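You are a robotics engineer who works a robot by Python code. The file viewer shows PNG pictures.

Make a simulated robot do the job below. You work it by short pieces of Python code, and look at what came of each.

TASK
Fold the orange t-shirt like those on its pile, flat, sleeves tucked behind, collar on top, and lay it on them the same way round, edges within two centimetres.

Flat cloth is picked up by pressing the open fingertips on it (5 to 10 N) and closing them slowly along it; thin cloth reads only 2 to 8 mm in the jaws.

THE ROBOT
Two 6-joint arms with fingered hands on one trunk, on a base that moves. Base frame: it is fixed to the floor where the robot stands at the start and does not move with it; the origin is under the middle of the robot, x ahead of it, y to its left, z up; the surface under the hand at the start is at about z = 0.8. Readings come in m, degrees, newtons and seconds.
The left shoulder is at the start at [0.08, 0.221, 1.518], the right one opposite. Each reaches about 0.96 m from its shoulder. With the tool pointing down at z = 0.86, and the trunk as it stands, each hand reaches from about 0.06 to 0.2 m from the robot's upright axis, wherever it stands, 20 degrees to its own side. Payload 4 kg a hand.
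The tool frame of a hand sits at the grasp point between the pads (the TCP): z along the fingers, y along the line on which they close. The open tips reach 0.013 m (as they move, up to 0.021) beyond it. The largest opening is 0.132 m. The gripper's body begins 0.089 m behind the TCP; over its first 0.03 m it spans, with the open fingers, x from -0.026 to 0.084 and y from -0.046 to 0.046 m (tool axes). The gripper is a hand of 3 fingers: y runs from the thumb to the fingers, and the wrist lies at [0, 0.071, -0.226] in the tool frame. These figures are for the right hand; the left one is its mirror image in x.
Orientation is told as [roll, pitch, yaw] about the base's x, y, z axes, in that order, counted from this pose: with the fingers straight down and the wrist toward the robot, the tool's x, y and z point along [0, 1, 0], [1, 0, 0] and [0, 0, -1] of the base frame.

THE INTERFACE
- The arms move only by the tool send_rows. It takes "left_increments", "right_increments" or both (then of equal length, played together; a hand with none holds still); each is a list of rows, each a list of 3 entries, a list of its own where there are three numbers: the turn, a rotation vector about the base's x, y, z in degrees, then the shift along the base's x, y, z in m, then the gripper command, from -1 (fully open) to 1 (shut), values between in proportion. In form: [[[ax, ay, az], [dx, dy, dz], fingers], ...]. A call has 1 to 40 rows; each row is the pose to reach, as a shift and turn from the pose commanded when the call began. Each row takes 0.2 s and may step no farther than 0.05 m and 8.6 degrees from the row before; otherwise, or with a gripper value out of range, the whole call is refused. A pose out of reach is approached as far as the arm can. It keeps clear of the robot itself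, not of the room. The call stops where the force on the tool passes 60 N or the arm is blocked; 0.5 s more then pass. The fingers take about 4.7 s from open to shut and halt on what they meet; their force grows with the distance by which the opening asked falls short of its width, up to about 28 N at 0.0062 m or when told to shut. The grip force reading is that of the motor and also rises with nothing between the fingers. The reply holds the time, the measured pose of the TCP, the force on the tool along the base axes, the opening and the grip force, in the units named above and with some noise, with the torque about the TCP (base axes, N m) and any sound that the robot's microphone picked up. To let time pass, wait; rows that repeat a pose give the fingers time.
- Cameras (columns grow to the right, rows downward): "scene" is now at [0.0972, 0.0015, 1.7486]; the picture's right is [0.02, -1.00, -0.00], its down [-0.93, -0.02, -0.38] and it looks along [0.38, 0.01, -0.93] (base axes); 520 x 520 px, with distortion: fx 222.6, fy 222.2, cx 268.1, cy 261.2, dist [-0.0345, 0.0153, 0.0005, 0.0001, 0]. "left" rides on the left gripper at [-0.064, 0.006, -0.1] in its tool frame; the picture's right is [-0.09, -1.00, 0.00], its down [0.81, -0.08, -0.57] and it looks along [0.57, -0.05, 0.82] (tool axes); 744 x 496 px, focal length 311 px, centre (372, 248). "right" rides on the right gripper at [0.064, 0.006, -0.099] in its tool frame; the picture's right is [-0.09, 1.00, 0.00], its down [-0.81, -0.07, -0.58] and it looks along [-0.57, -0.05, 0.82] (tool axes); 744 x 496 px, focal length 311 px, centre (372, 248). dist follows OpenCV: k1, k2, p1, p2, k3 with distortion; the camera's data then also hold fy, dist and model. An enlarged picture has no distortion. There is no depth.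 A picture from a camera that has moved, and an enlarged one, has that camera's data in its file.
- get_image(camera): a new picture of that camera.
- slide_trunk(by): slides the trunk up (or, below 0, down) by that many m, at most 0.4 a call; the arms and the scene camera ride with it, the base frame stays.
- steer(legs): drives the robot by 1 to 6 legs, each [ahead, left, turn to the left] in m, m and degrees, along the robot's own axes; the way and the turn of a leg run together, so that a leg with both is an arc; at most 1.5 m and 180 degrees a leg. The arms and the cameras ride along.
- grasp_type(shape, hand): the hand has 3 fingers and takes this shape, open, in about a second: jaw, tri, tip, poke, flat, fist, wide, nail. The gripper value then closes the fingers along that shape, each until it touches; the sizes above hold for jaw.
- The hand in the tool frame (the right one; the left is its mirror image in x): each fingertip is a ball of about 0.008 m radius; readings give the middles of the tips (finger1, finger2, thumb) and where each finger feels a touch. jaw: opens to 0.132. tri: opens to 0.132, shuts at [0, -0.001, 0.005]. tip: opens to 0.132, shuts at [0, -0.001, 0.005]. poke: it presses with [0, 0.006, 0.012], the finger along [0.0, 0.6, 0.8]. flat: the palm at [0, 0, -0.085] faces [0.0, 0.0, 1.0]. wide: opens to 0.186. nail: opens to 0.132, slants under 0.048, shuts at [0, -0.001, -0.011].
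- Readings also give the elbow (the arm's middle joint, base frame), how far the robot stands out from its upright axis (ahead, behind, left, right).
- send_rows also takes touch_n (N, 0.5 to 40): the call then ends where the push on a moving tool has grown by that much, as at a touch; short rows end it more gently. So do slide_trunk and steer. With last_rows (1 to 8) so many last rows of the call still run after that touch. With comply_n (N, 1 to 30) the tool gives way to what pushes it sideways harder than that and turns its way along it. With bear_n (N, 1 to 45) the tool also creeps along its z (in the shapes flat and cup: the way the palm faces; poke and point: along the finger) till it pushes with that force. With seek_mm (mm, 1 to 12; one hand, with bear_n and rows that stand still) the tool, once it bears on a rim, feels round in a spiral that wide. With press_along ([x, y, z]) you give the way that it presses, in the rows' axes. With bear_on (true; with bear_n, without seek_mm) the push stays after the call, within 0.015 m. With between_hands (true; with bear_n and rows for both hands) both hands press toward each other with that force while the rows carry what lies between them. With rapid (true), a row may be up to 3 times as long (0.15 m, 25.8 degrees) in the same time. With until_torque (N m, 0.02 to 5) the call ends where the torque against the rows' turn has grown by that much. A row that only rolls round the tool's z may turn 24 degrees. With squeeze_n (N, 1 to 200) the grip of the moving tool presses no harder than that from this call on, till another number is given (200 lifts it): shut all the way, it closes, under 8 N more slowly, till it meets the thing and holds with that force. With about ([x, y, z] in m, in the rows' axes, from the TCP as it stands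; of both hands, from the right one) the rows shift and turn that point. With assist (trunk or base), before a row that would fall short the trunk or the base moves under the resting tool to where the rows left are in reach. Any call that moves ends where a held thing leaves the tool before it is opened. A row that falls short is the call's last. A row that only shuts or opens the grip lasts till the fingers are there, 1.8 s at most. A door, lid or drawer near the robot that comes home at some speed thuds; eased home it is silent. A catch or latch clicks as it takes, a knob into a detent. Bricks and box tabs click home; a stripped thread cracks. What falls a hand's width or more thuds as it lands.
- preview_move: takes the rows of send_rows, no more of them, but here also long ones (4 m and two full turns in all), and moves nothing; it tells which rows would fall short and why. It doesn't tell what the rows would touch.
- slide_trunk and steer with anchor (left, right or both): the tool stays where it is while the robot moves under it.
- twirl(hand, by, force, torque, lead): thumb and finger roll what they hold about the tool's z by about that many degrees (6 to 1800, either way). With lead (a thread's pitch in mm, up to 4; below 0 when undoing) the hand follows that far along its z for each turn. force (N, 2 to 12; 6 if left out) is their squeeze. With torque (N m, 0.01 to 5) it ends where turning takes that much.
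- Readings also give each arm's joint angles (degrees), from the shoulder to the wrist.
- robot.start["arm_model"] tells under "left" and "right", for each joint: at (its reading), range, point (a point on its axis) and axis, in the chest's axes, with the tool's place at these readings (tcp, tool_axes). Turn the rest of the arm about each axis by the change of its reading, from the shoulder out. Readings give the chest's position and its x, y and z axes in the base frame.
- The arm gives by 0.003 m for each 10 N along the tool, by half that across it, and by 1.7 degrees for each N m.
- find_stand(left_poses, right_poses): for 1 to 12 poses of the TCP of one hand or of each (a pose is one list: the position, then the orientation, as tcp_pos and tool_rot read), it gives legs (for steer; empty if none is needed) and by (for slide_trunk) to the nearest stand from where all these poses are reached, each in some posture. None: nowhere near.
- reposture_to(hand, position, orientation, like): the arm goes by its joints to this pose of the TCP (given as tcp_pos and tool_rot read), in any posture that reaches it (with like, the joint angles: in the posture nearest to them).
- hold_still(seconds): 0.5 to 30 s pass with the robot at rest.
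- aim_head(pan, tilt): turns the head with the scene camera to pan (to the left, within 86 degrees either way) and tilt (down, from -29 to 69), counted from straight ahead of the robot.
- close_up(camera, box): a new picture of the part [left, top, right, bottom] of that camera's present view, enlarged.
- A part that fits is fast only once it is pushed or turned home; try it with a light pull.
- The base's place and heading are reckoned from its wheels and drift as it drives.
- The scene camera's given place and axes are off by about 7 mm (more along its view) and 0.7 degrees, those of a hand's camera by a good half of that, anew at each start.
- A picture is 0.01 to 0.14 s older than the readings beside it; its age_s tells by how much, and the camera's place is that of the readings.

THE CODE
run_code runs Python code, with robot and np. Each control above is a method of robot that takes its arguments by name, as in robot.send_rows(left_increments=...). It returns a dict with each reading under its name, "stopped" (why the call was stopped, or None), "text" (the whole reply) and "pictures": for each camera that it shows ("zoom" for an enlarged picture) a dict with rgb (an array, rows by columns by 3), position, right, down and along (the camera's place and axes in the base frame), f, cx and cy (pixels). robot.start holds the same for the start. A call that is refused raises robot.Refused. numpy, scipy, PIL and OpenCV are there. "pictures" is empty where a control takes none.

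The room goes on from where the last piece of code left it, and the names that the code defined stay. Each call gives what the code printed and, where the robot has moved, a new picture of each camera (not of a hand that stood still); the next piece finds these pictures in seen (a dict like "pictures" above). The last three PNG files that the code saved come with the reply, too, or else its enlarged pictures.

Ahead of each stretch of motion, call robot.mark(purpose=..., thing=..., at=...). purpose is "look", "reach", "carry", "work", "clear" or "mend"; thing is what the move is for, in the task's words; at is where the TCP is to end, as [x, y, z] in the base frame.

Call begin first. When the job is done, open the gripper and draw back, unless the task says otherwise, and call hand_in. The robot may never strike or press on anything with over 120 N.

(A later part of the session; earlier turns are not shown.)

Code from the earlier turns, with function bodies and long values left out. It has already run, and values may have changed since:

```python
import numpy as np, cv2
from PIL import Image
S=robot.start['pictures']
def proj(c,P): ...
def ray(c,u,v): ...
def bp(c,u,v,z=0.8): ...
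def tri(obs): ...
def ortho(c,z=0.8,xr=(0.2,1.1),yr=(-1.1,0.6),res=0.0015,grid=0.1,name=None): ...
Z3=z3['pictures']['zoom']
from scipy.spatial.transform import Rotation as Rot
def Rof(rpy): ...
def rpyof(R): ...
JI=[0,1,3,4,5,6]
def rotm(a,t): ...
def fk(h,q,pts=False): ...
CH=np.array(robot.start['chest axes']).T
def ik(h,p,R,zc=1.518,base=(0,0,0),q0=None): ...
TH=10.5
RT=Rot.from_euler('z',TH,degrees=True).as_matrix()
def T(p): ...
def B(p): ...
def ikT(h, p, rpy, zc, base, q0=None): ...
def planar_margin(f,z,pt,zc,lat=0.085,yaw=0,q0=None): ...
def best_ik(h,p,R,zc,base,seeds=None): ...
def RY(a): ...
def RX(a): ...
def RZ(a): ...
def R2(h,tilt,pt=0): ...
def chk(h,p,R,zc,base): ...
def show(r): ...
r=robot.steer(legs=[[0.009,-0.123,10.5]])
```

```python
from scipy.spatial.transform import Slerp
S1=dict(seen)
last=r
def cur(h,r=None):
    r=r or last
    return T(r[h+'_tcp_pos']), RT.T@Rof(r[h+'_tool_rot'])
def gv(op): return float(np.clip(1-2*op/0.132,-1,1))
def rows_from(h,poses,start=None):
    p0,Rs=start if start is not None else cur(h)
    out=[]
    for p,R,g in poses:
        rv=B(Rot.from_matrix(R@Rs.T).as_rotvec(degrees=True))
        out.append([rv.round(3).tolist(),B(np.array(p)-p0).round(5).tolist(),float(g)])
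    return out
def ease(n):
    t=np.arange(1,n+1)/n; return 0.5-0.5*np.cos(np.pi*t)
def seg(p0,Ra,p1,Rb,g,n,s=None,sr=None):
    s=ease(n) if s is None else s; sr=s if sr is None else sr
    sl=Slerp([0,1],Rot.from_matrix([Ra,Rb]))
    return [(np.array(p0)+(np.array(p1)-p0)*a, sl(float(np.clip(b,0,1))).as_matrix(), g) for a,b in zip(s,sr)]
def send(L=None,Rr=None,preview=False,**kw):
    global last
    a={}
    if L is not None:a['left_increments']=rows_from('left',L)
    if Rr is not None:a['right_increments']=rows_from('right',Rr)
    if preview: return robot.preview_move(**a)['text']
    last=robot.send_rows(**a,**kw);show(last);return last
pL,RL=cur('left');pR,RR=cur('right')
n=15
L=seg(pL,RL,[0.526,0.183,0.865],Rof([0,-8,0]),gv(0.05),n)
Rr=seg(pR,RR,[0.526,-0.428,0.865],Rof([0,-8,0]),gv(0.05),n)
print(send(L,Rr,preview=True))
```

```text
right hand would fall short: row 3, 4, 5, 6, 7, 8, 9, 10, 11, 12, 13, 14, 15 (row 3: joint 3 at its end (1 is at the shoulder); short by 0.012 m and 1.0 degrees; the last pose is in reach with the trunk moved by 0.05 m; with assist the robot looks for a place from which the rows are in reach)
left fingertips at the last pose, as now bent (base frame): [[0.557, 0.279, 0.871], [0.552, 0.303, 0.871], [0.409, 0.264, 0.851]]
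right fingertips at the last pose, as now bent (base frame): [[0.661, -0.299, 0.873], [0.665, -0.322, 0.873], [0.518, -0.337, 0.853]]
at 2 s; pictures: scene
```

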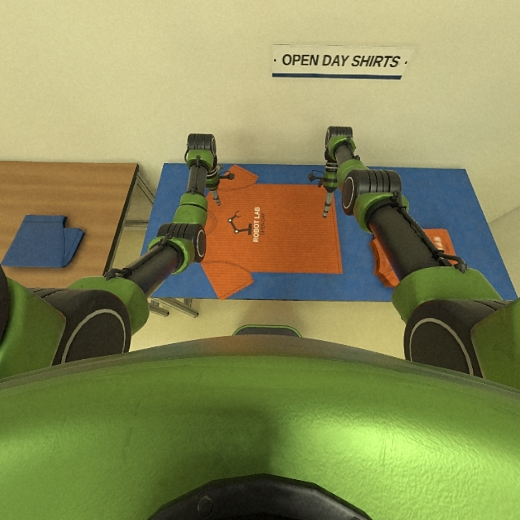

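```python
def check_path(h,poses,r=None,zc=None,base=None,verbose=False):
    r=r or last
    b=r['robot x, y, heading']
    if base is None: bt=T([b[0],b[1],0]);base=(bt[0],bt[1],b[2]-TH)
    zc=zc or r['chest position'][2]
    q=np.array(r[h+'_joint angles'])[JI];out=[]
    for p,R,g in poses:
        q,e,mg=ik(h,p,R,zc,base,q);out.append((q,e,mg))
        if verbose: print(np.array(p).round(3),q.round(0),round(e,4),round(mg))
    return max(o[1] for o in out),min(o[2] for o in out)
s=ease(n);t=np.arange(1,n+1)/n
pit=-8*s-16*np.sin(np.pi*t**0.7)
Rr=[(pR+(np.array([0.526,-0.428,0.865])-pR)*a,Rof([0,b,0]),gv(0.05)) for a,b in zip(s,pit)]
print(check_path('right',Rr,verbose=True),check_path('left',L))
print(send(L,Rr,preview=True))
```

```text
[ 0.667 -0.346  0.995] [  -0.   52.   28.    0. -115.    0.] 0.015 0
[ 0.662 -0.349  0.991] [  -0.   44.   41.   -0. -115.   -0.] 0.0217 0
[ 0.655 -0.353  0.984] [   0.   35.   56.   -0. -115.   -1.] 0.0208 0
[ 0.645 -0.359  0.975] [   1.   30.   64.   -1. -115.   -1.] 0.0163 0
[ 0.633 -0.366  0.963] [   2.   27.   68.   -1. -115.   -2.] 0.0114 0
[ 0.619 -0.374  0.951] [   3.   24.   71.   -1. -115.   -3.] 0.0065 0
[ 0.604 -0.382  0.938] [   4.   22.   73.   -2. -115.   -4.] 0.0021 0
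[ 0.59  -0.391  0.924] [   5.   20.   74.   -2. -115.   -5.] 0.0 0
[ 0.575 -0.399  0.91 ] [   6.   18.   74.   -2. -114.   -7.] 0.0 1
[ 0.562 -0.407  0.898] [   7.   17.   74.   -3. -113.   -8.] 0.0 2
[ 0.55  -0.414  0.887] [   8.   16.   73.   -4. -113.   -9.] 0.0 2
[ 0.54  -0.42   0.878] [   9.   16.   72.   -4. -113.   -9.] 0.0 2
[ 0.532 -0.424  0.871] [   9.   16.   70.   -5. -113.  -10.] 0.0 2
[ 0.528 -0.427  0.866] [   9.   17.   68.   -5. -114.  -10.] 0.0 1
[ 0.526 -0.428  0.865] [   9.   19.   65.   -5. -115.  -10.] 0.0003 0
(np.float64(0.02174073311006451), np.float64(1.4210854715202004e-14)) (np.float64(5.738144079790822e-06), np.float64(0.0830381655324004))
right hand would fall short: row 1, 2, 3, 4, 5, 6, 7, 8, 9, 10, 11, 12, 13, 14, 15 (row 1: joint 5 at its end (1 is at the shoulder); short by 0.003 m and 7.0 degrees; the last pose is in reach with the trunk moved by 0.05 m; with assist the robot looks for a place from which the rows are in reach)
left fingertips at the last pose, as now bent (base frame): [[0.557, 0.279, 0.871], [0.552, 0.303, 0.871], [0.409, 0.264, 0.851]]
right fingertips at the last pose, as now bent (base frame): [[0.661, -0.299, 0.873], [0.665, -0.322, 0.873], [0.518, -0.337, 0.853]]
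at 2 s; pictures: scene
```

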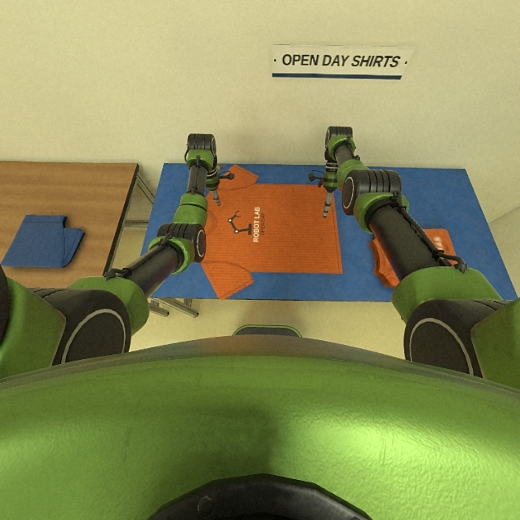

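```python
def baseT(r=None):
    r=r or last;b=r['robot x, y, heading'];bt=T([b[0],b[1],0]);return (bt[0],bt[1],b[2]-TH)
def fkT(h,q,zc=None,base=None):
    base=base or baseT();zc=zc or last['chest position'][2]
    Rb=RZ(base[2]);Rc=Rb@CH;pc=np.array([base[0],base[1],zc])+Rb@np.array([0.004,0,0])
    p,R=fk(h,q);return pc+Rc@p,Rc@R
def jpath(h,p1,R1,g,n,lead=None):
    q0=np.array(last[h+'_joint angles'])[JI]
    q1,e,mg=ik(h,p1,R1,last['chest position'][2],baseT(),np.array([0,20,60,0,-100,0.]));print(h,q1.round(0),e,mg)
    pc,Rc=cur(h);pm,Rm=fkT(h,q0);out=[]
    s=ease(n)
    for i,a in enumerate(s):
        q=q0+(q1-q0)*a
        if lead is not None:q[4]+=lead*np.sin(np.pi*((i+1)/n)**0.5)
        p,R=fkT(h,q);out.append((p+(pc-pm)*(1-a),R,g))
    return out
L=jpath('left',[0.526,0.183,0.85],Rof([0,-8,0]),gv(0.05),15)
Rr=jpath('right',[0.526,-0.428,0.85],Rof([0,-8,0]),gv(0.05),15,lead=6)
print([ (p.round(3),rpyof(R).round(0)) for p,R,g in Rr])
print(min(p[2] for p,R,g in L))
print(send(L,Rr,preview=True))
```

```text
left [  11.   20.   61.   -6. -112.  -11.] 6.553893583092665e-08 3.0182968735645517
right [   9.   19.   61.   -5. -112.  -10.] 1.9069855070358094e-07 2.8452860512104223
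[(array([ 0.685, -0.346,  0.989]), array([ 0., -4., -0.])), (array([ 0.687, -0.35 ,  0.982]), array([ 0., -6., -0.])), (array([ 0.684, -0.355,  0.972]), array([ 0., -7., -0.])), (array([ 0.678, -0.363,  0.959]), array([ 0., -7., -0.])), (array([ 0.669, -0.371,  0.944]), array([ 0., -8., -0.])), (array([ 0.656, -0.381,  0.928]), array([ 0., -8.,  0.])), (array([ 0.641, -0.39 ,  0.912]), array([ 0., -9.,  0.])), (array([ 0.624, -0.399,  0.897]), array([-0., -9.,  0.])), (array([ 0.605, -0.408,  0.883]), array([-0., -9.,  0.])), (array([ 0.586, -0.414,  0.872]), array([-0., -9.,  0.])), (array([ 0.568, -0.42 ,  0.863]), array([-0., -9.,  0.])), (array([ 0.552, -0.424,  0.857]), array([-0., -9.,  0.])), (array([ 0.54 , -0.427,  0.853]), array([-0., -9.,  0.])), (array([ 0.531, -0.428,  0.85 ]), array([-0., -9.,  0.])), (array([ 0.526, -0.428,  0.85 ]), array([-0., -8.,  0.]))]
0.8499897991156105
every row is in reach
left fingertips at the last pose, as now bent (base frame): [[0.557, 0.279, 0.856], [0.552, 0.303, 0.856], [0.409, 0.264, 0.836]]
right fingertips at the last pose, as now bent (base frame): [[0.661, -0.299, 0.858], [0.665, -0.322, 0.858], [0.518, -0.337, 0.838]]
at 2 s; pictures: scene
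```

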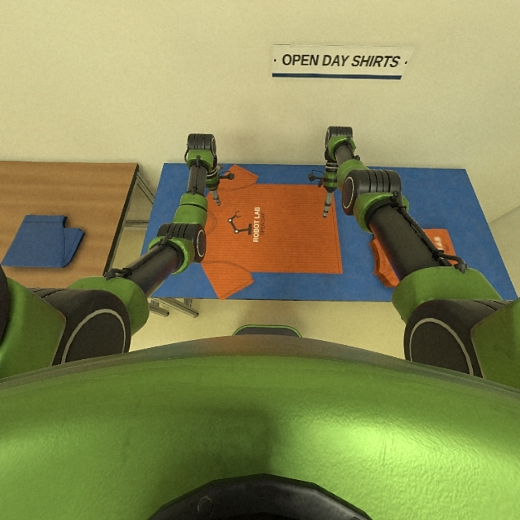

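```python
p,res=tri([(S['left'],600,114),(S1['left'],557,111)]);print(T(p),res)
p2,res=tri([(S['left'],372,221),(S1['left'],339,187)]);print(T(p2),res)
assert p[2]<0.818
robot.mark(purpose='reach',thing='orange t-shirt',at=B([0.526,0.183,0.85]).tolist())
send(L,Rr)
print(last['left_fingertips'],last['right_fingertips'])
```

```text
[0.679 0.063 0.827] [array([ 0.8, -2.1]), array([-0.9,  2. ])]
[0.887 0.198 0.775] [array([ 0.1, -0.5]), array([-0.2,  0.5])]
Traceback (most recent call last):
  File "code14", line 4, in <module>
    assert p[2]<0.818
           ^^^^^^^^^^
AssertionError
at 2 s; pictures: none, as the robot has not moved
```

```python
robot.mark(purpose='reach',thing='orange t-shirt',at=B([0.526,0.183,0.85]).tolist())
send(L,Rr)
print(last['left_fingertips'],last['right_fingertips'])
```

```text
left T [0.524 0.184 0.851] rpyT [-0.  -8.1  0.1] F [-0.1  0.1  0.1] open 0.0491 g 0.0 q [  10.   19.   62.   -6. -113.  -11.]
right T [ 0.522 -0.426  0.853] rpyT [-0.3 -8.3  0. ] F [ 0.8 -0.  -0.1] open 0.0488 g 0.1 q [   9.   18.   64.   -6. -113.  -10.]
base T [ 0.002 -0.126] -0.1 chest z 1.5174 t 6.2 stopped None
[[-0.0121, 0.0334, 0.0049], [0.0122, 0.033, 0.005], [0.0, -0.0343, 0.0044]] [[0.0125, 0.0332, 0.0046], [-0.011, 0.0332, 0.0047], [0.0008, -0.034, 0.0046]]
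at 6 s; pictures: scene, right, left
```

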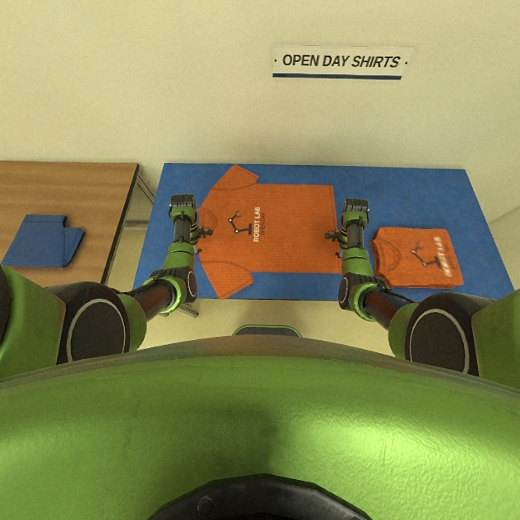

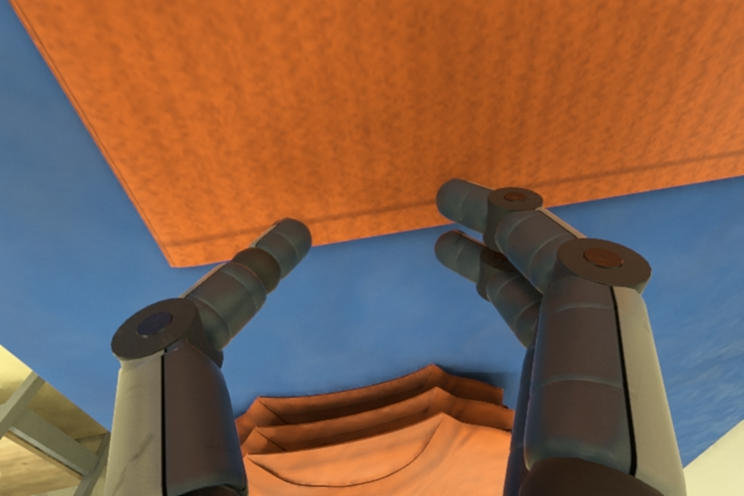

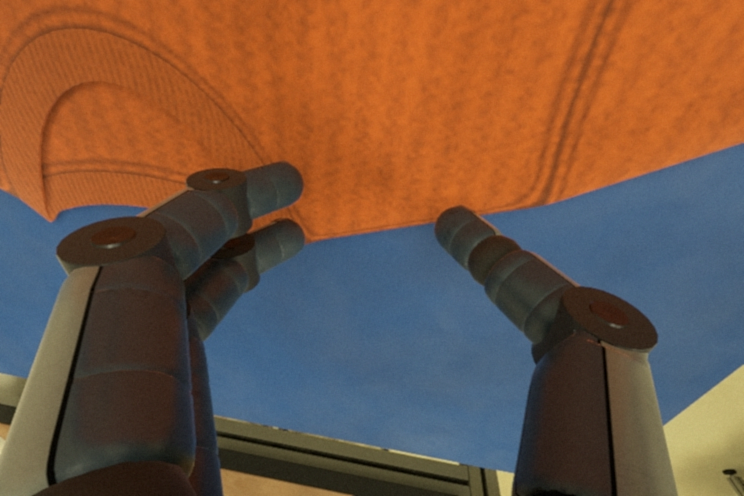

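```python
S2=dict(seen)
def orthoT(c,z=0.8,fr=(0.25,1.1),lr=(-1.1,0.45),res=0.0015,grid=0.05,name=None,marks=()):
    c2=dict(c)
    for k in ('position','right','down','along'): c2[k]=T(c[k])
    im=ortho(c2,z,fr,lr,res,grid)
    for m in marks:
        cv2.circle(im,(int((lr[1]-m[1])/res),int((fr[1]-m[0])/res)),4,(0,255,0),1)
    if name: Image.fromarray(im).save(name)
    return im
for nm,o in {'nhem':[(S['right'],237,267),(S2['right'],172,267)],'fneck':[(S1['left'],433,267),(S2['left'],52,222)],'pile fneck top':[(Z3,437,106),(S2['right'],442,412)],'pile fneck bottom':[(Z3,443,39),(S2['right'],434,364)],'pile nneck bottom':[(Z3,182,88),(S2['right'],259,397)]}.items():
    p,res=tri(o);print(nm,T(p),res)
for k,(c,u,v) in {'nhem':(S2['right'],172,267),'hem far':(S2['right'],743,176),'nside':(S2['right'],8,0),'fneck':(S2['left'],52,222),'neckseam':(S2['left'],309,241),'nshoulder':(S2['left'],545,205)}.items(): print(k,T(bp(c,u,v,0.803)))
ZP=robot.close_up(camera='scene',box=[365,205,470,310])['pictures']['zoom']
ZS=robot.close_up(camera='scene',box=[185,150,350,315])['pictures']['zoom']
a=orthoT(ZP,0.85,(0.3,0.7),(-1.05,-0.52),0.0006,name='p.png')
a=orthoT(ZS,0.803,(0.25,1.1),(-0.55,0.35),0.001,name='s.png')
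Image.fromarray(ZP['rgb']).save('zp.png')
```

```text
nhem [ 0.415 -0.458  0.801] [array([-0.1,  1.2]), array([ 0.4, -2.5])]
fneck [0.739 0.243 0.804] [array([0. , 0.1]), array([ 0. , -0.1])]
pile fneck top [ 0.561 -0.601  0.838] [array([-0.5,  1.3]), array([ 0.2, -0.8])]
pile fneck bottom [ 0.566 -0.597  0.8  ] [array([-0.3,  1.2]), array([ 0.1, -0.7])]
pile nneck bottom [ 0.422 -0.593  0.803] [array([-0.6,  0.8]), array([ 0.4, -0.6])]
nhem [ 0.415 -0.458  0.803]
hem far [ 0.759 -0.458  0.803]
nside [ 0.414 -0.343  0.803]
fneck [0.74  0.243 0.803]
neckseam [0.565 0.226 0.803]
nshoulder [0.446 0.182 0.803]
at 6 s; pictures: p.png, s.png, zp.png
```

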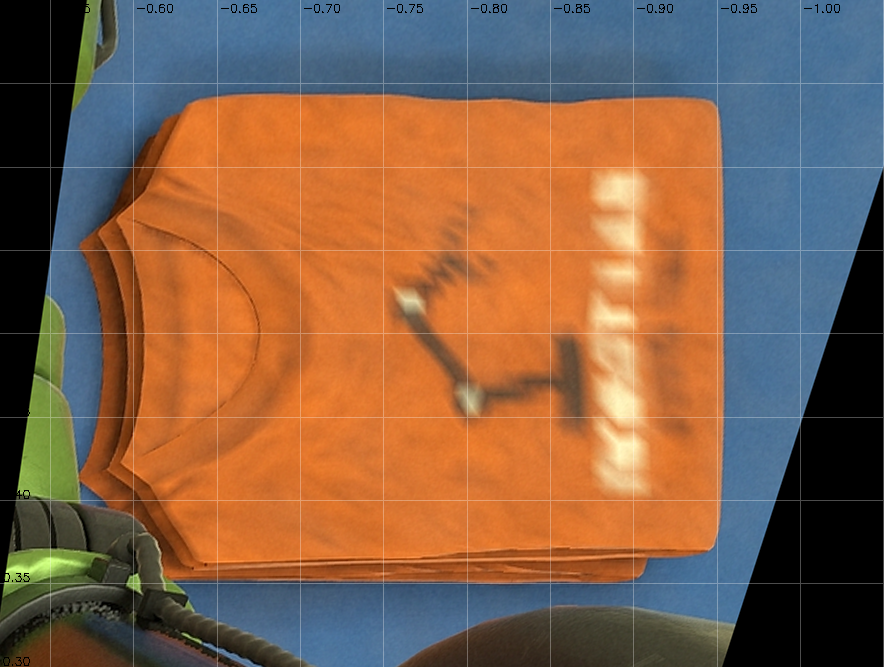

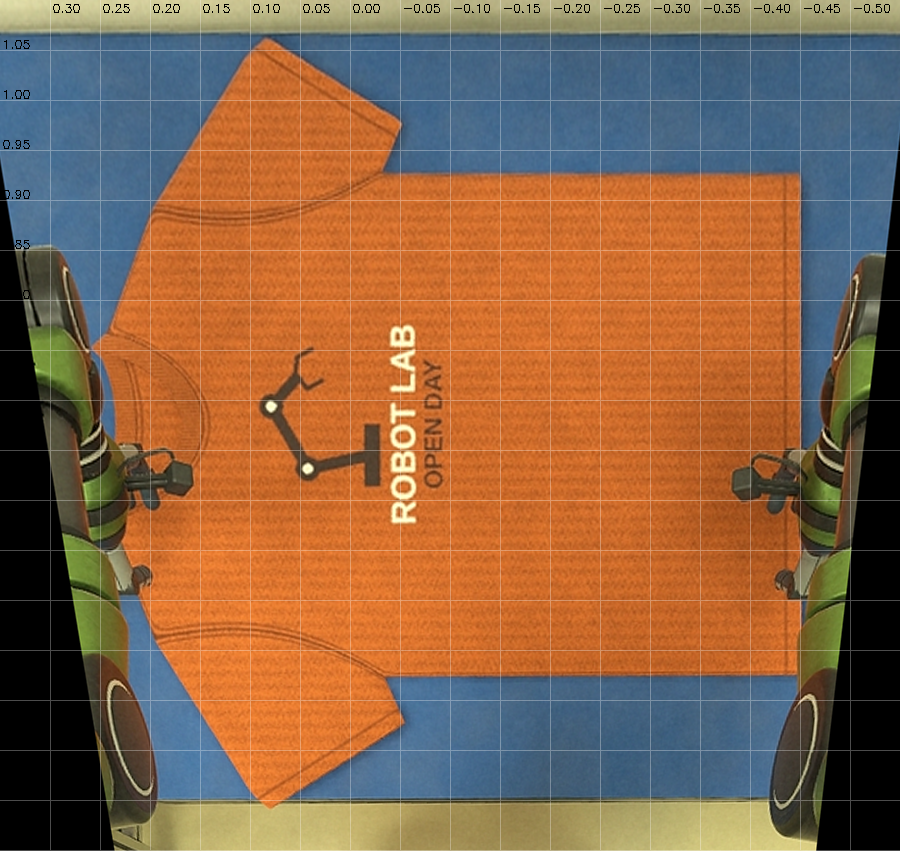

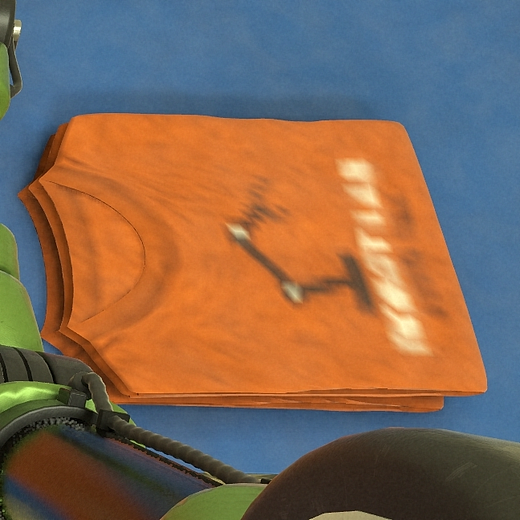

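```python
pL,RL=cur('left');pR,RR=cur('right')
g=gv(0.05)
L=seg(pL,RL,[0.524,0.181,0.822],Rof([0,0,0]),g,5)
Rr=seg(pR,RR,[0.524,-0.432,0.822],Rof([0,0,0]),g,5)
print(send(L,Rr,preview=True))
robot.mark(purpose='reach',thing='orange t-shirt',at=B([0.524,0.181,0.815]).tolist())
send(L,Rr)
still=lambda g,n:[[[0,0,0],[0,0,0],float(x)] for x in (np.full(n,g) if np.isscalar(g) else g)]
last=robot.send_rows(left_increments=still(g,6),right_increments=still(g,6),bear_n=7);show(last);print(last['text'])
```

```text
every row is in reach
left fingertips at the last pose, as now bent (base frame): [[0.517, 0.268, 0.816], [0.512, 0.292, 0.816], [0.448, 0.268, 0.817]]
right fingertips at the last pose, as now bent (base frame): [[0.624, -0.312, 0.817], [0.628, -0.335, 0.816], [0.56, -0.336, 0.818]]
left T [0.524 0.181 0.821] rpyT [-0.2  0.1  0.2] F [-0.3  0.1  0.6] open 0.0491 g 0.1 q [  10.   29.   39.   -6. -108.   -9.]
right T [ 0.523 -0.432  0.822] rpyT [ 0.2  0.2 -0.1] F [ 0.2 -0.3  0.1] open 0.0488 g 0.1 q [  10.   30.   39.   -6. -108.  -10.]
base T [ 0.002 -0.126] -0.1 chest z 1.5174 t 7.8 stopped None
left T [0.525 0.181 0.816] rpyT [-0.2 -0.3  0.1] F [-1.4 -1.2  5.8] open 0.0488 g 0.1 q [  10.   31.   36.   -6. -106.   -9.]
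right T [ 0.525 -0.432  0.815] rpyT [ 0.2 -0.1 -0. ] F [-0.9  0.9  6.6] open 0.0495 g 0.0 q [  10.   31.   35.   -6. -105.   -9.]
base T [ 0.002 -0.126] -0.1 chest z 1.5175 t 9.3 stopped None
t: 9.3
left_tcp_pos: [0.4835, 0.2742, 0.8155]
left_tool_rot: [-0.2, -0.3, 10.6]
left_contact_force: [-1.2, -1.4, 5.8]
left_mean force: [-0.33, -0.54, 2.77]
left_torque: [0.06, -0.23, -0.02]
left_opening: 0.0488
left_gripper_force: 0.1
left_shape: jaw
left_fingertips: [[-0.0127, 0.0319, 0.005], [0.0118, 0.032, 0.0051], [0.0, -0.0343, 0.0044]]
left_joint angles: [9.6, 30.8, 0.0, 35.6, -6.0, -105.5, -9.0]
left_elbow: [0.27, 0.186, 1.215]
right_tcp_pos: [0.5947, -0.3292, 0.8153]
right_tool_rot: [0.2, -0.1, 10.5]
right_contact_force: [-1.0, 0.7, 6.6]
right_mean force: [-0.2, 0.13, 3.49]
right_torque: [0.03, -0.21, 0.03]
right_opening: 0.0495
right_gripper_force: 0.0
right_shape: jaw
right_fingertips: [[0.0116, 0.032, 0.0051], [-0.012, 0.0324, 0.0048], [0.0008, -0.034, 0.0046]]
right_joint angles: [9.5, 31.2, 0.0, 34.7, -6.2, -105.2, -9.2]
right_elbow: [0.365, -0.322, 1.216]
left joints allow a turn about the tool's z of: [160.0, -180.0]
right joints allow a turn about the tool's z of: [180.0, -160.0]
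trunk travel left (down, up): [-0.77, 0.07]
robot x, y, heading: [0.0247, -0.124, 10.4]
stands out: [0.66, 0.29, 0.35, 0.35]
chest position: [0.0228, -0.1221, 1.5175]
chest axes: [[0.9836, 0.1804, -0.0019], [-0.1804, 0.9836, 0.0], [0.0019, 0.0003, 1.0]]
head pan, tilt: [1.4, 67.7]
at 9 s; pictures: scene, right, left
```

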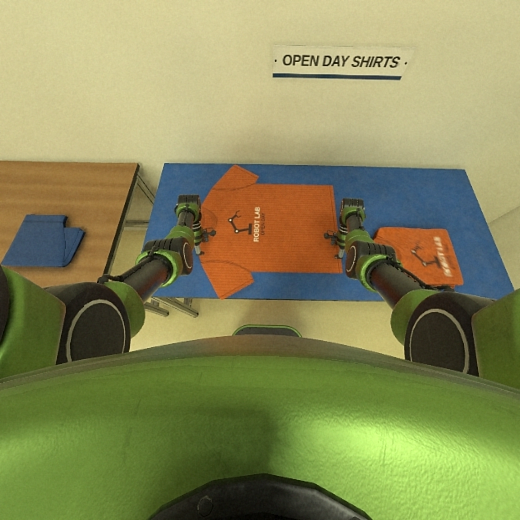

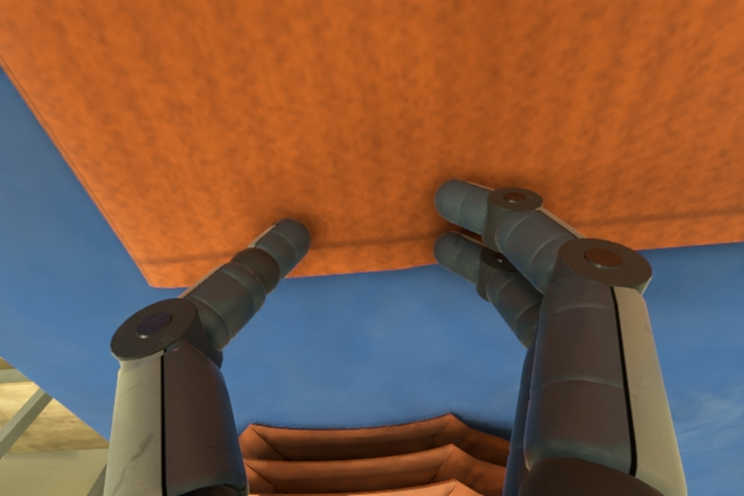

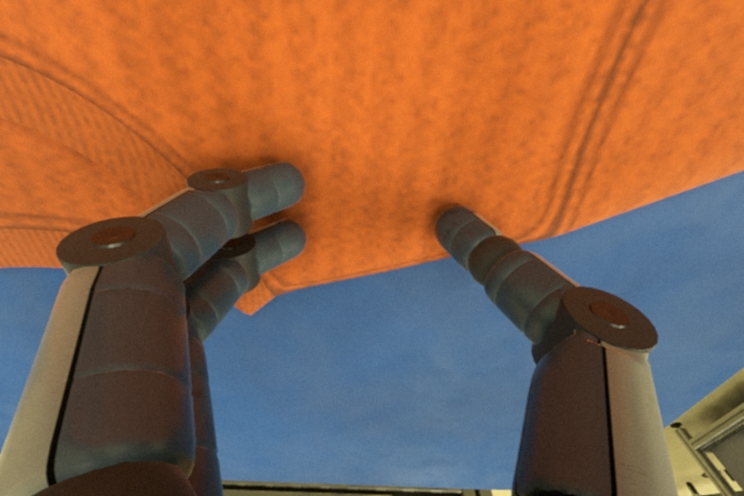

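```python
robot.mark(purpose='work',thing='orange t-shirt',at=B([0.524,0.181,0.815]).tolist())
gs=list(np.linspace(g,1,14)[1:])+[1,1]
last=robot.send_rows(left_increments=still(gs,0),right_increments=still(gs,0),bear_n=7);show(last)
print(last['left_fingertips'],last['right_fingertips'])
print([k for k in last.keys()])
```

```text
left T [0.524 0.182 0.814] rpyT [-0.2  0.   0.2] F [ 1.3 -1.5  6.9] open 0.0097 g 27.7 q [  10.   31.   35.   -6. -105.   -9.]
right T [ 0.525 -0.432  0.813] rpyT [ 0.2  0.  -0.1] F [0.4 1.  7.8] open 0.0086 g 28.0 q [  10.   32.   32.   -6. -104.   -9.]
base T [ 0.002 -0.126] -0.1 chest z 1.5175 t 17.6 stopped None
[[-0.0117, 0.0081, 0.0031], [0.0121, 0.0083, 0.0026], [0.0003, -0.0088, 0.0004]] [[0.0116, 0.0073, 0.0034], [-0.0124, 0.0058, 0.003], [-0.0006, -0.0062, 0.0012]]
['stopped', 'text', 't', 'left_tcp_pos', 'left_tool_rot', 'left_contact_force', 'left_mean force', 'left_torque', 'left_opening', 'left_gripper_force', 'left_shape', 'left_fingertips', 'left_joint angles', 'left_elbow', 'right_tcp_pos', 'right_tool_rot', 'right_contact_force', 'right_mean force', 'right_torque', 'right_opening', 'right_gripper_force', 'right_shape', 'right_fingertips', 'right_joint angles', 'right_elbow', "left joints allow a turn about the tool's z of", "right joints allow a turn about the tool's z of", 'trunk travel left (down, up)', 'robot x, y, heading', 'stands out', 'chest position', 'chest axes', 'head pan, tilt', 'pictures']
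at 18 s; pictures: scene, right, left
```

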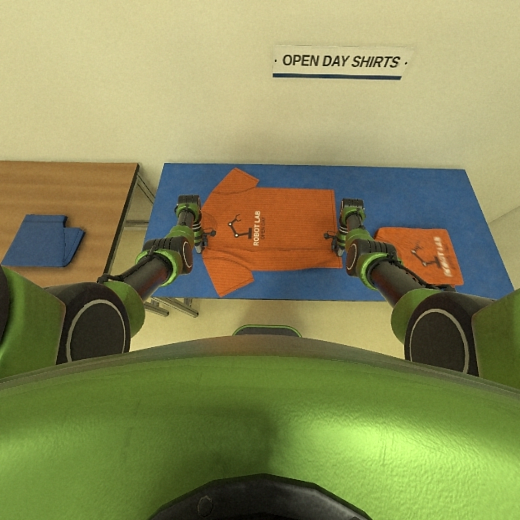

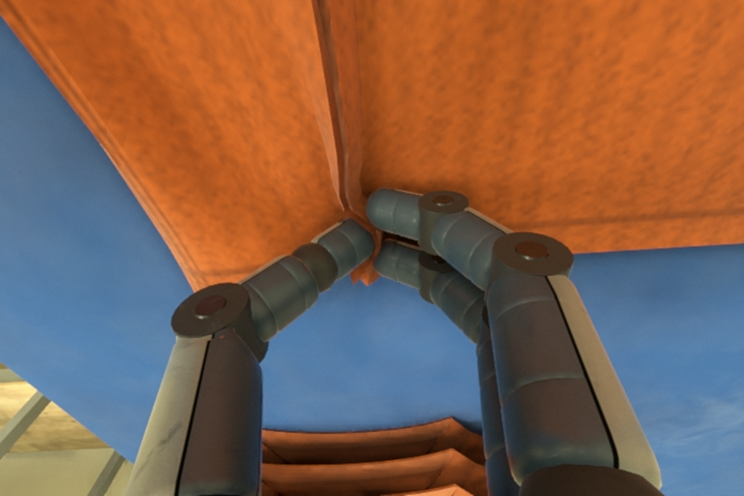

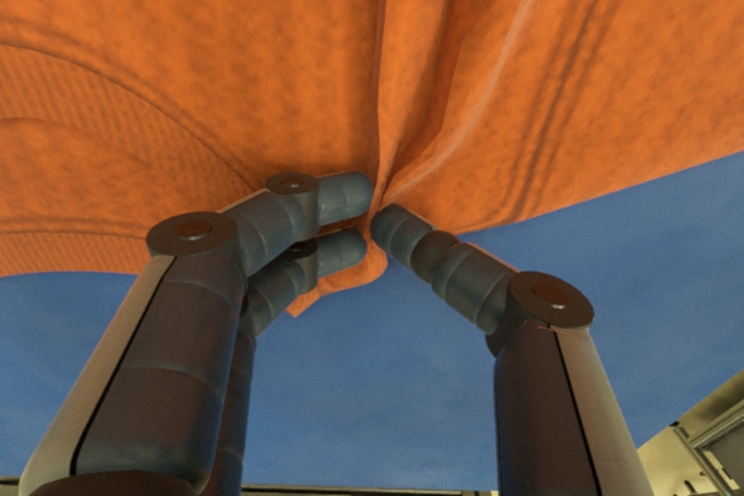

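```python
robot.close_up(camera='right',box=[280,170,460,300])
robot.close_up(camera='left',box=[280,160,460,320])
robot.close_up(camera='scene',box=[185,150,350,315])
```

```text
at 18 s; pictures: 030_zoom.png, 031_zoom.png, 032_zoom.png
```

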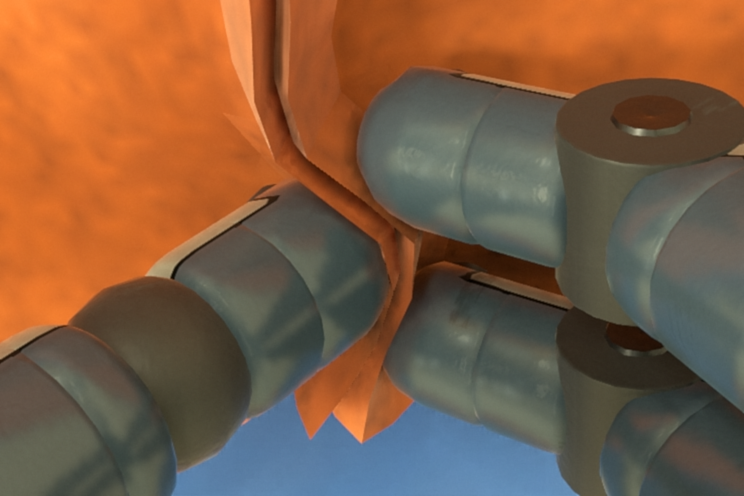

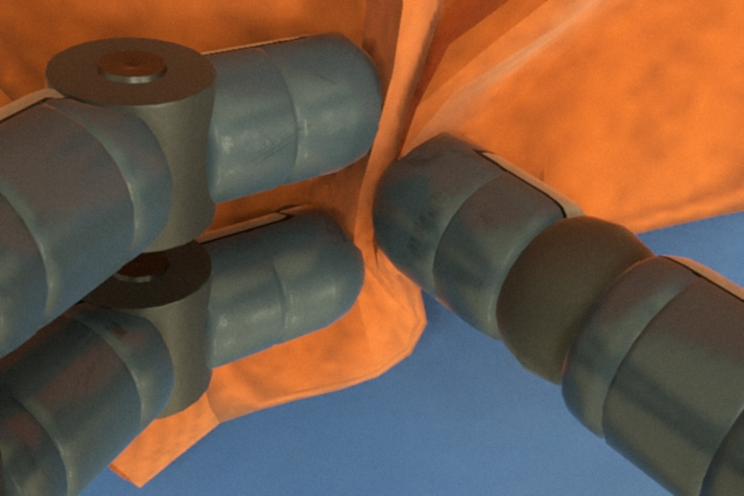

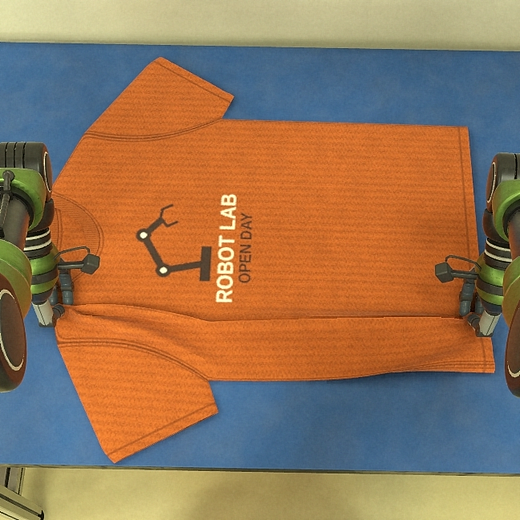

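```python
from scipy.interpolate import PchipInterpolator
def spline(way,n,tt=None,s=None):
    way=np.array(way,float)
    if tt is None:
        d=np.r_[0,np.cumsum(np.linalg.norm(np.diff(way[:,:3],axis=0),axis=1))];tt=d/d[-1]
    s=trap(n) if s is None else s
    return PchipInterpolator(tt,way)(s)
def trap(n,k=None):
    k=k or max(2,n//4)
    v=np.minimum(1,np.minimum((np.arange(n)+0.7)/k,(n-np.arange(n)-0.3)/k));return np.cumsum(v)/v.sum()
lL,lR=0.1815,-0.432
way=[[0.524,0,0.814,0],[0.527,0,0.84,-6],[0.55,0,0.9,-24],[0.59,0,1.0,-46],[0.62,0,1.11,-64]]
P=spline(way,18)
L=[([p[0],lL,p[2]],Rof([0,p[3],0]),1) for p in P];Rr=[([p[0],lR,p[2]],Rof([0,p[3],0]),1) for p in P]
print(check_path('left',L),check_path('right',Rr))
txt=send(L,Rr,preview=True);print(txt)
if txt.startswith('every'):
    robot.mark(purpose='work',thing='orange t-shirt',at=B([0.62,lL,1.11]).tolist())
    send(L,Rr)
    robot.close_up(camera='scene',box=[165,130,365,330])
```

```text
(np.float64(3.3375969493304194e-08), np.float64(3.655815010941751)) (np.float64(3.333580591685897e-08), np.float64(3.6414460551797845))
every row is in reach
left fingertips at the last pose, as now bent (base frame): [[0.584, 0.28, 1.114], [0.58, 0.304, 1.114], [0.573, 0.29, 1.099]]
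right fingertips at the last pose, as now bent (base frame): [[0.69, -0.299, 1.112], [0.694, -0.323, 1.112], [0.684, -0.312, 1.101]]
left T [0.62  0.181 1.108] rpyT [  0.8 -63.9  -0.6] F [-2.3 -1.  -1.2] open 0.0094 g 28.0 q [ 13.   3. 115.   5. -94. -11.]
right T [ 0.619 -0.432  1.107] rpyT [  0.3 -63.6  -0.5] F [ 0.9  0.3 -2.6] open 0.007 g 27.9 q [ 13.   3. 115.   5. -95. -12.]
base T [ 0.002 -0.126] -0.1 chest z 1.5174 t 21.7 stopped None
at 22 s; pictures: scene, right, left, 035_zoom.png
```

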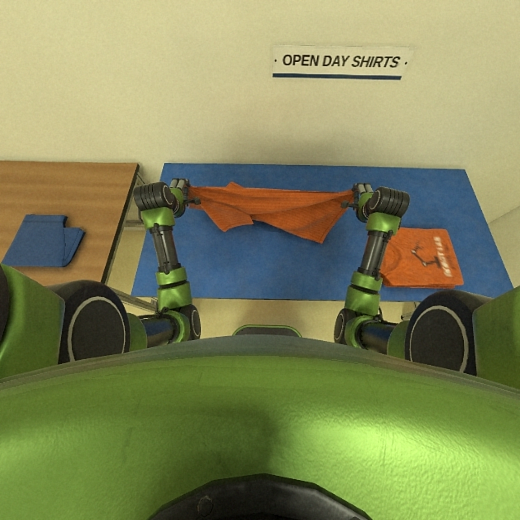

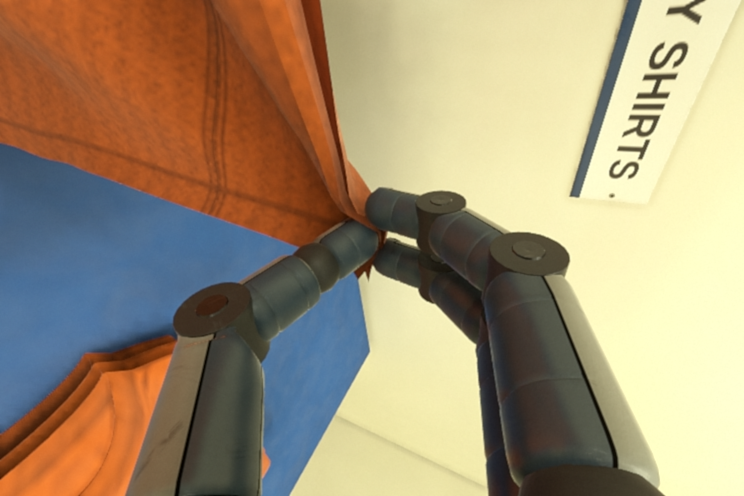

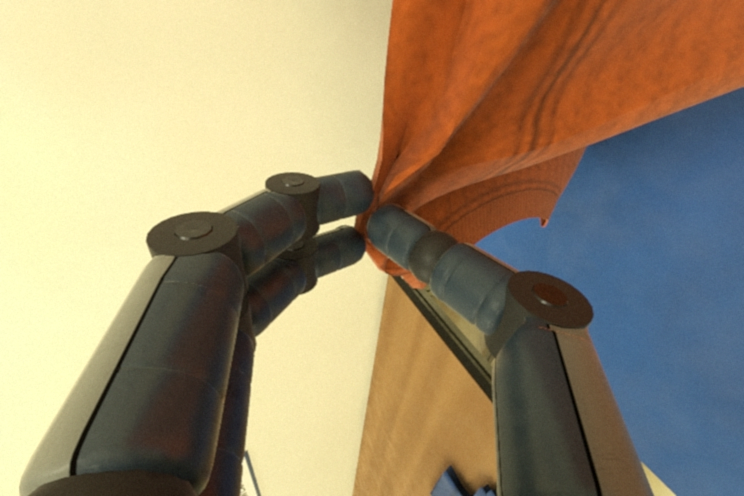

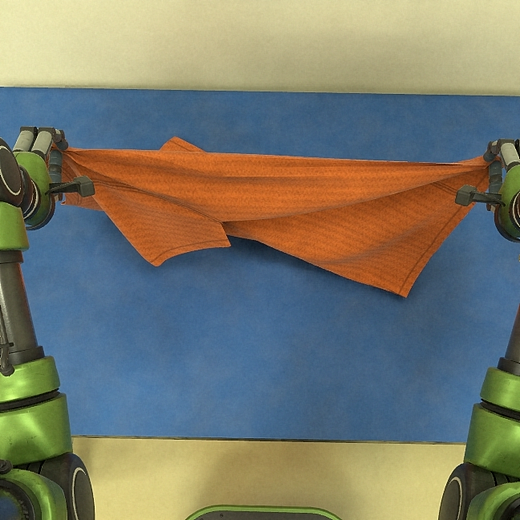

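```python
S3=dict(seen)
A=robot.close_up(camera='scene',box=[270,165,370,265])['pictures']['zoom']
Bz=robot.close_up(camera='scene',box=[175,160,275,260])['pictures']['zoom']
C=robot.close_up(camera='right',box=[0,0,420,280])['pictures']['zoom']
```

```text
at 23 s; pictures: 037_zoom.png, 038_zoom.png, 039_zoom.png
```

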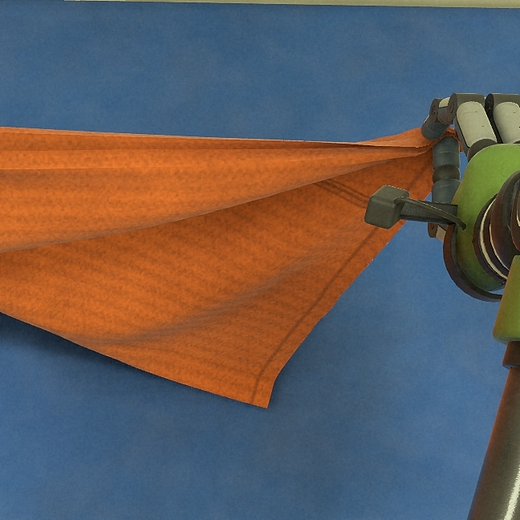

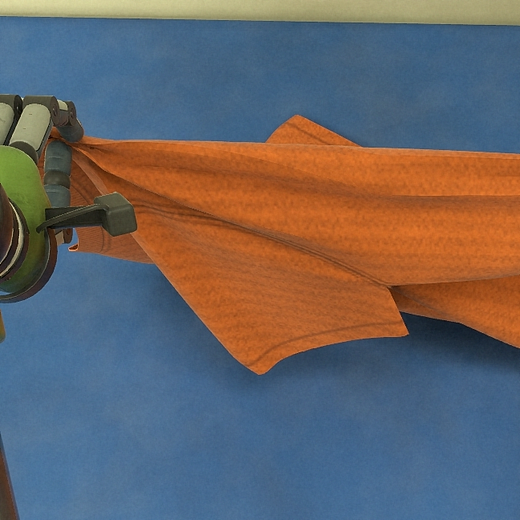

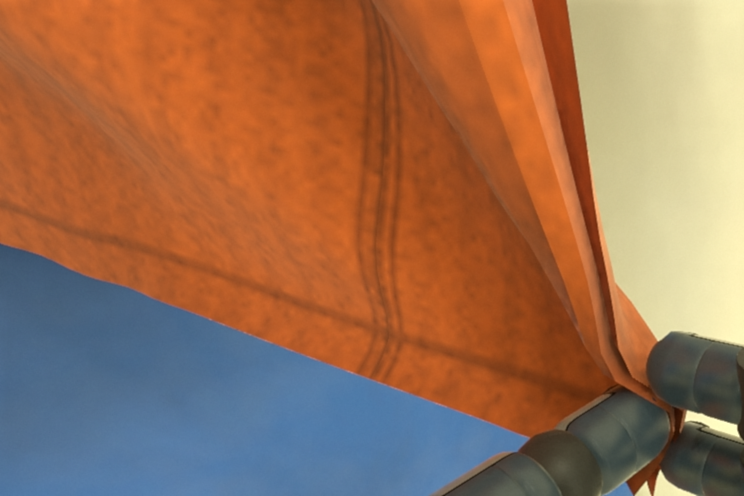

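```python
print('far sleeve tip',T(bp(Bz,297,116,0.803)),'back fold',T(bp(A,268,407,0.805)))
def segd(a,b,c,d):
    ts=np.linspace(0,1,9)[:,None];P=a+(b-a)*ts;Q=c+(d-c)*ts
    return np.min(np.linalg.norm(P[:,None]-Q[None],axis=2))
def links(h,q,zc,base):
    Rb=RZ(base[2]);pc=np.array([base[0],base[1],zc])
    p,R,P=fk(h,q,True);w=lambda x:pc+Rb@x
    s=1 if h=='right' else -1
    hb=p-0.13*R[:,2];cam=p+R@np.array([0.07*s,0.006,-0.1])
    return [(w(P[1]),w(P[2]),0.065),(w(P[2]),w(P[4]),0.05),(w(P[4]),w(hb),0.05),(w(hb),w(p-0.05*R[:,2]),0.045),(w(cam),w(cam),0.025)]
def clear(qL,qR,zc,base):
    LL=links('left',qL,zc,base);LR=links('right',qR,zc,base)
    aa=min(segd(a,b,c,d)-r1-r2 for a,b,r1 in LL for c,d,r2 in LR)
    t0=np.array([base[0],base[1],0.4]);t1=np.array([base[0],base[1],zc+0.25])
    tt=min(segd(a,b,t0,t1)-r-0.15 for a,b,r in LL[1:]+LR[1:])
    tab=min((min(a[2],b[2])-r-0.8) if max(a[0],b[0])>0.25 else 1 for a,b,r in LL[:3]+LR[:3]+[LL[4],LR[4]])
    return round(aa,3),round(tt,3),round(tab,3)
def track(h,poses,q0,verbose=True):
    q=np.array(q0,float);out=[]
    for p,R,zc,base in poses:
        q,e,mg=ik(h,p,R,zc,base,q);out.append((q,e,mg))
    return out
def dense(keys,k=4):
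    out=[keys[0]]
    for a,b in zip(keys[:-1],keys[1:]):
        sl=Slerp([0,1],Rot.from_matrix([a[1],b[1]]))
        for t in np.arange(1,k+1)/k:
            out.append((np.array(a[0])*(1-t)+np.array(b[0])*t,sl(t).as_matrix(),a[2]*(1-t)+b[2]*t,tuple(np.array(a[3])*(1-t)+np.array(b[3])*t)))
    return out
def report(KL,KR,qL,qR,k=4):
    DL=dense(KL,k);DR=dense(KR,k);oL=track('left',DL,qL);oR=track('right',DR,qR)
    for i in range(0,len(DL),k):
        j=max(0,i-k+1)
        print(i//k,'L',oL[i][0].round(0),'e%.3f m%.0f'%(max(o[1] for o in oL[j:i+1]),min(o[2] for o in oL[j:i+1])),'| R',oR[i][0].round(0),'e%.3f m%.0f'%(max(o[1] for o in oR[j:i+1]),min(o[2] for o in oR[j:i+1])),clear(oL[i][0],oR[i][0],DL[i][2],DL[i][3]))
    return oL,oR
def RLh(roll,down,yaw=0):  # left: fingers along +f, rolled, then tipped down, then yawed
    return RZ(yaw)@RY(down)@RX(roll)@Rof([0,-90,0])
def RRh(tilt,yaw0=90,yaw=0,pt=0):
    return RZ(yaw)@RY(pt)@RX(tilt)@Rof([0,0,yaw0])
b0=(0.0,-0.126,0);b1=(-0.04,-0.10,45);b2=(-0.04,-0.66,45)
for y0 in (90,-90):
    print('yaw0',y0)
    KL=[([0.37,0.18,0.87],RLh(0,35),1.517,b0),([0.37,0.18,0.87],RLh(0,35),1.36,b1),([0.39,0.18,1.1],RLh(60,15),1.36,b1),([0.42,0.18,1.32],RLh(90,0),1.36,b1),([0.42,0.18,1.48],RLh(90,0),1.36,b1),
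        ([0.42,-0.1,1.17],RLh(110,10),1.36,b1),([0.42,-0.1,1.17],RLh(110,10),1.36,b2),([0.42,-0.45,0.84],RLh(180,35),1.36,b2)]
    KR=[([0.70,0.16,0.86],RRh(10,y0),1.36,b1),([0.70,0.16,0.813],RRh(0,y0),1.36,b1),([0.72,0.18,1.1],RRh(50,y0,-20),1.36,b1),([0.75,0.18,1.32],RRh(75,y0,-30),1.36,b1),([0.75,0.18,1.48],RRh(90,y0,-30),1.36,b1),
        ([0.75,-0.1,1.17],RRh(70,y0,-30),1.36,b1),([0.75,-0.1,1.17],RRh(70,y0,-30),1.36,b2),([0.75,-0.45,0.84],RRh(45,y0,-20),1.36,b2)]
    report(KL,KR,[13,3,115,5,-94,-11],[0,30,60,0,-80,0] if y0==90 else [0,30,60,-40,-70,-120])
```

```text
far sleeve tip [0.936 0.092 0.803] back fold [ 0.574 -0.368  0.805]
yaw0 90
0 L [ 30. -30. 107.   8. -64. -33.] e0.000 m36 | R [   8.   52.   33.  -24. -103.  -55.] e0.000 m12 (np.float64(0.302), np.float64(-0.025), np.float64(0.096))
1 L [-34.  -0. 109.   3. -94. -10.] e0.000 m21 | R [  6.  59.  12. -30. -93. -46.] e0.022 m10 (np.float64(0.187), np.float64(0.026), np.float64(0.093))
2 L [-44.   1. 132. -33. -82. -49.] e0.000 m15 | R [  18.   40.   89.    9. -115.  -39.] e0.025 m0 (np.float64(0.16), np.float64(0.013), np.float64(0.231))
3 L [-45.  20. 136. -43. -72. -74.] e0.000 m10 | R [  22.   51.   99.   24. -115.  -20.] e0.026 m0 (np.float64(0.165), np.float64(0.018), np.float64(0.291))
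4 L [-45.  48. 133. -40. -91. -91.] e0.000 m10 | R [  23.   65.   96.   31. -115.  -13.] e0.012 m0 (np.float64(0.171), np.float64(0.089), np.float64(0.375))
5 L [-85.  16. 111. -86. -77. -59.] e0.000 m12 | R [  53.   30.  108.   35. -115.  -46.] e0.027 m0 (np.float64(-0.022), np.float64(-0.094), np.float64(0.192))
6 L [  -5.   16.  111.    5.  -32. -116.] e0.000 m18 | R [ -1.  66.  42.   7. -79. -14.] e0.009 m0 (np.float64(0.208), np.float64(0.101), np.float64(0.298))
7 L [ -44.   -6.   90.   -8.   11. -172.] e0.006 m0 | R [ 24.  33.  61.   4. -90. -49.] e0.000 m21 (np.float64(0.171), np.float64(0.015), np.float64(0.063))
yaw0 -90
0 L [ 30. -30. 107.   8. -64. -33.] e0.000 m36 | R [  -0.   17.   75.  -27.  -28. -172.] e0.195 m0 (np.float64(0.293), np.float64(-0.025), np.float64(0.096))
1 L [-34.  -0. 109.   3. -94. -10.] e0.000 m21 | R [   1.   55.    2.  -41.  -17. -172.] e0.193 m0 (np.float64(0.149), np.float64(0.026), np.float64(0.022))
2 L [-44.   1. 132. -33. -82. -49.] e0.000 m15 | R [   7.   84.    2.   -7.  -37. -172.] e0.247 m0 (np.float64(0.181), np.float64(0.013), np.float64(0.247))
3 L [-45.  20. 136. -43. -72. -74.] e0.000 m10 | R [  12.  103.    2.    3.  -40. -172.] e0.261 m0 (np.float64(0.152), np.float64(0.018), np.float64(0.427))
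4 L [-45.  48. 133. -40. -91. -91.] e0.000 m10 | R [  14.  115.    2.   10.  -37. -172.] e0.261 m0 (np.float64(0.129), np.float64(0.089), np.float64(0.495))
5 L [-85.  16. 111. -86. -77. -59.] e0.000 m12 | R [  37.   93.    2.   16.  -58. -172.] e0.356 m0 (np.float64(0.064), np.float64(-0.094), np.float64(0.297))
6 L [  -5.   16.  111.    5.  -32. -116.] e0.000 m18 | R [   2.   72.    2.  -28.   44. -150.] e0.318 m0 (np.float64(0.25), np.float64(0.101), np.float64(0.298))
7 L [ -44.   -6.   90.   -8.   11. -172.] e0.006 m0 | R [  34.   51.    2.  -76.   71. -126.] e0.069 m0 (np.float64(0.269), np.float64(0.015), np.float64(0.057))
at 23 s; pictures: none, as the robot has not moved
```

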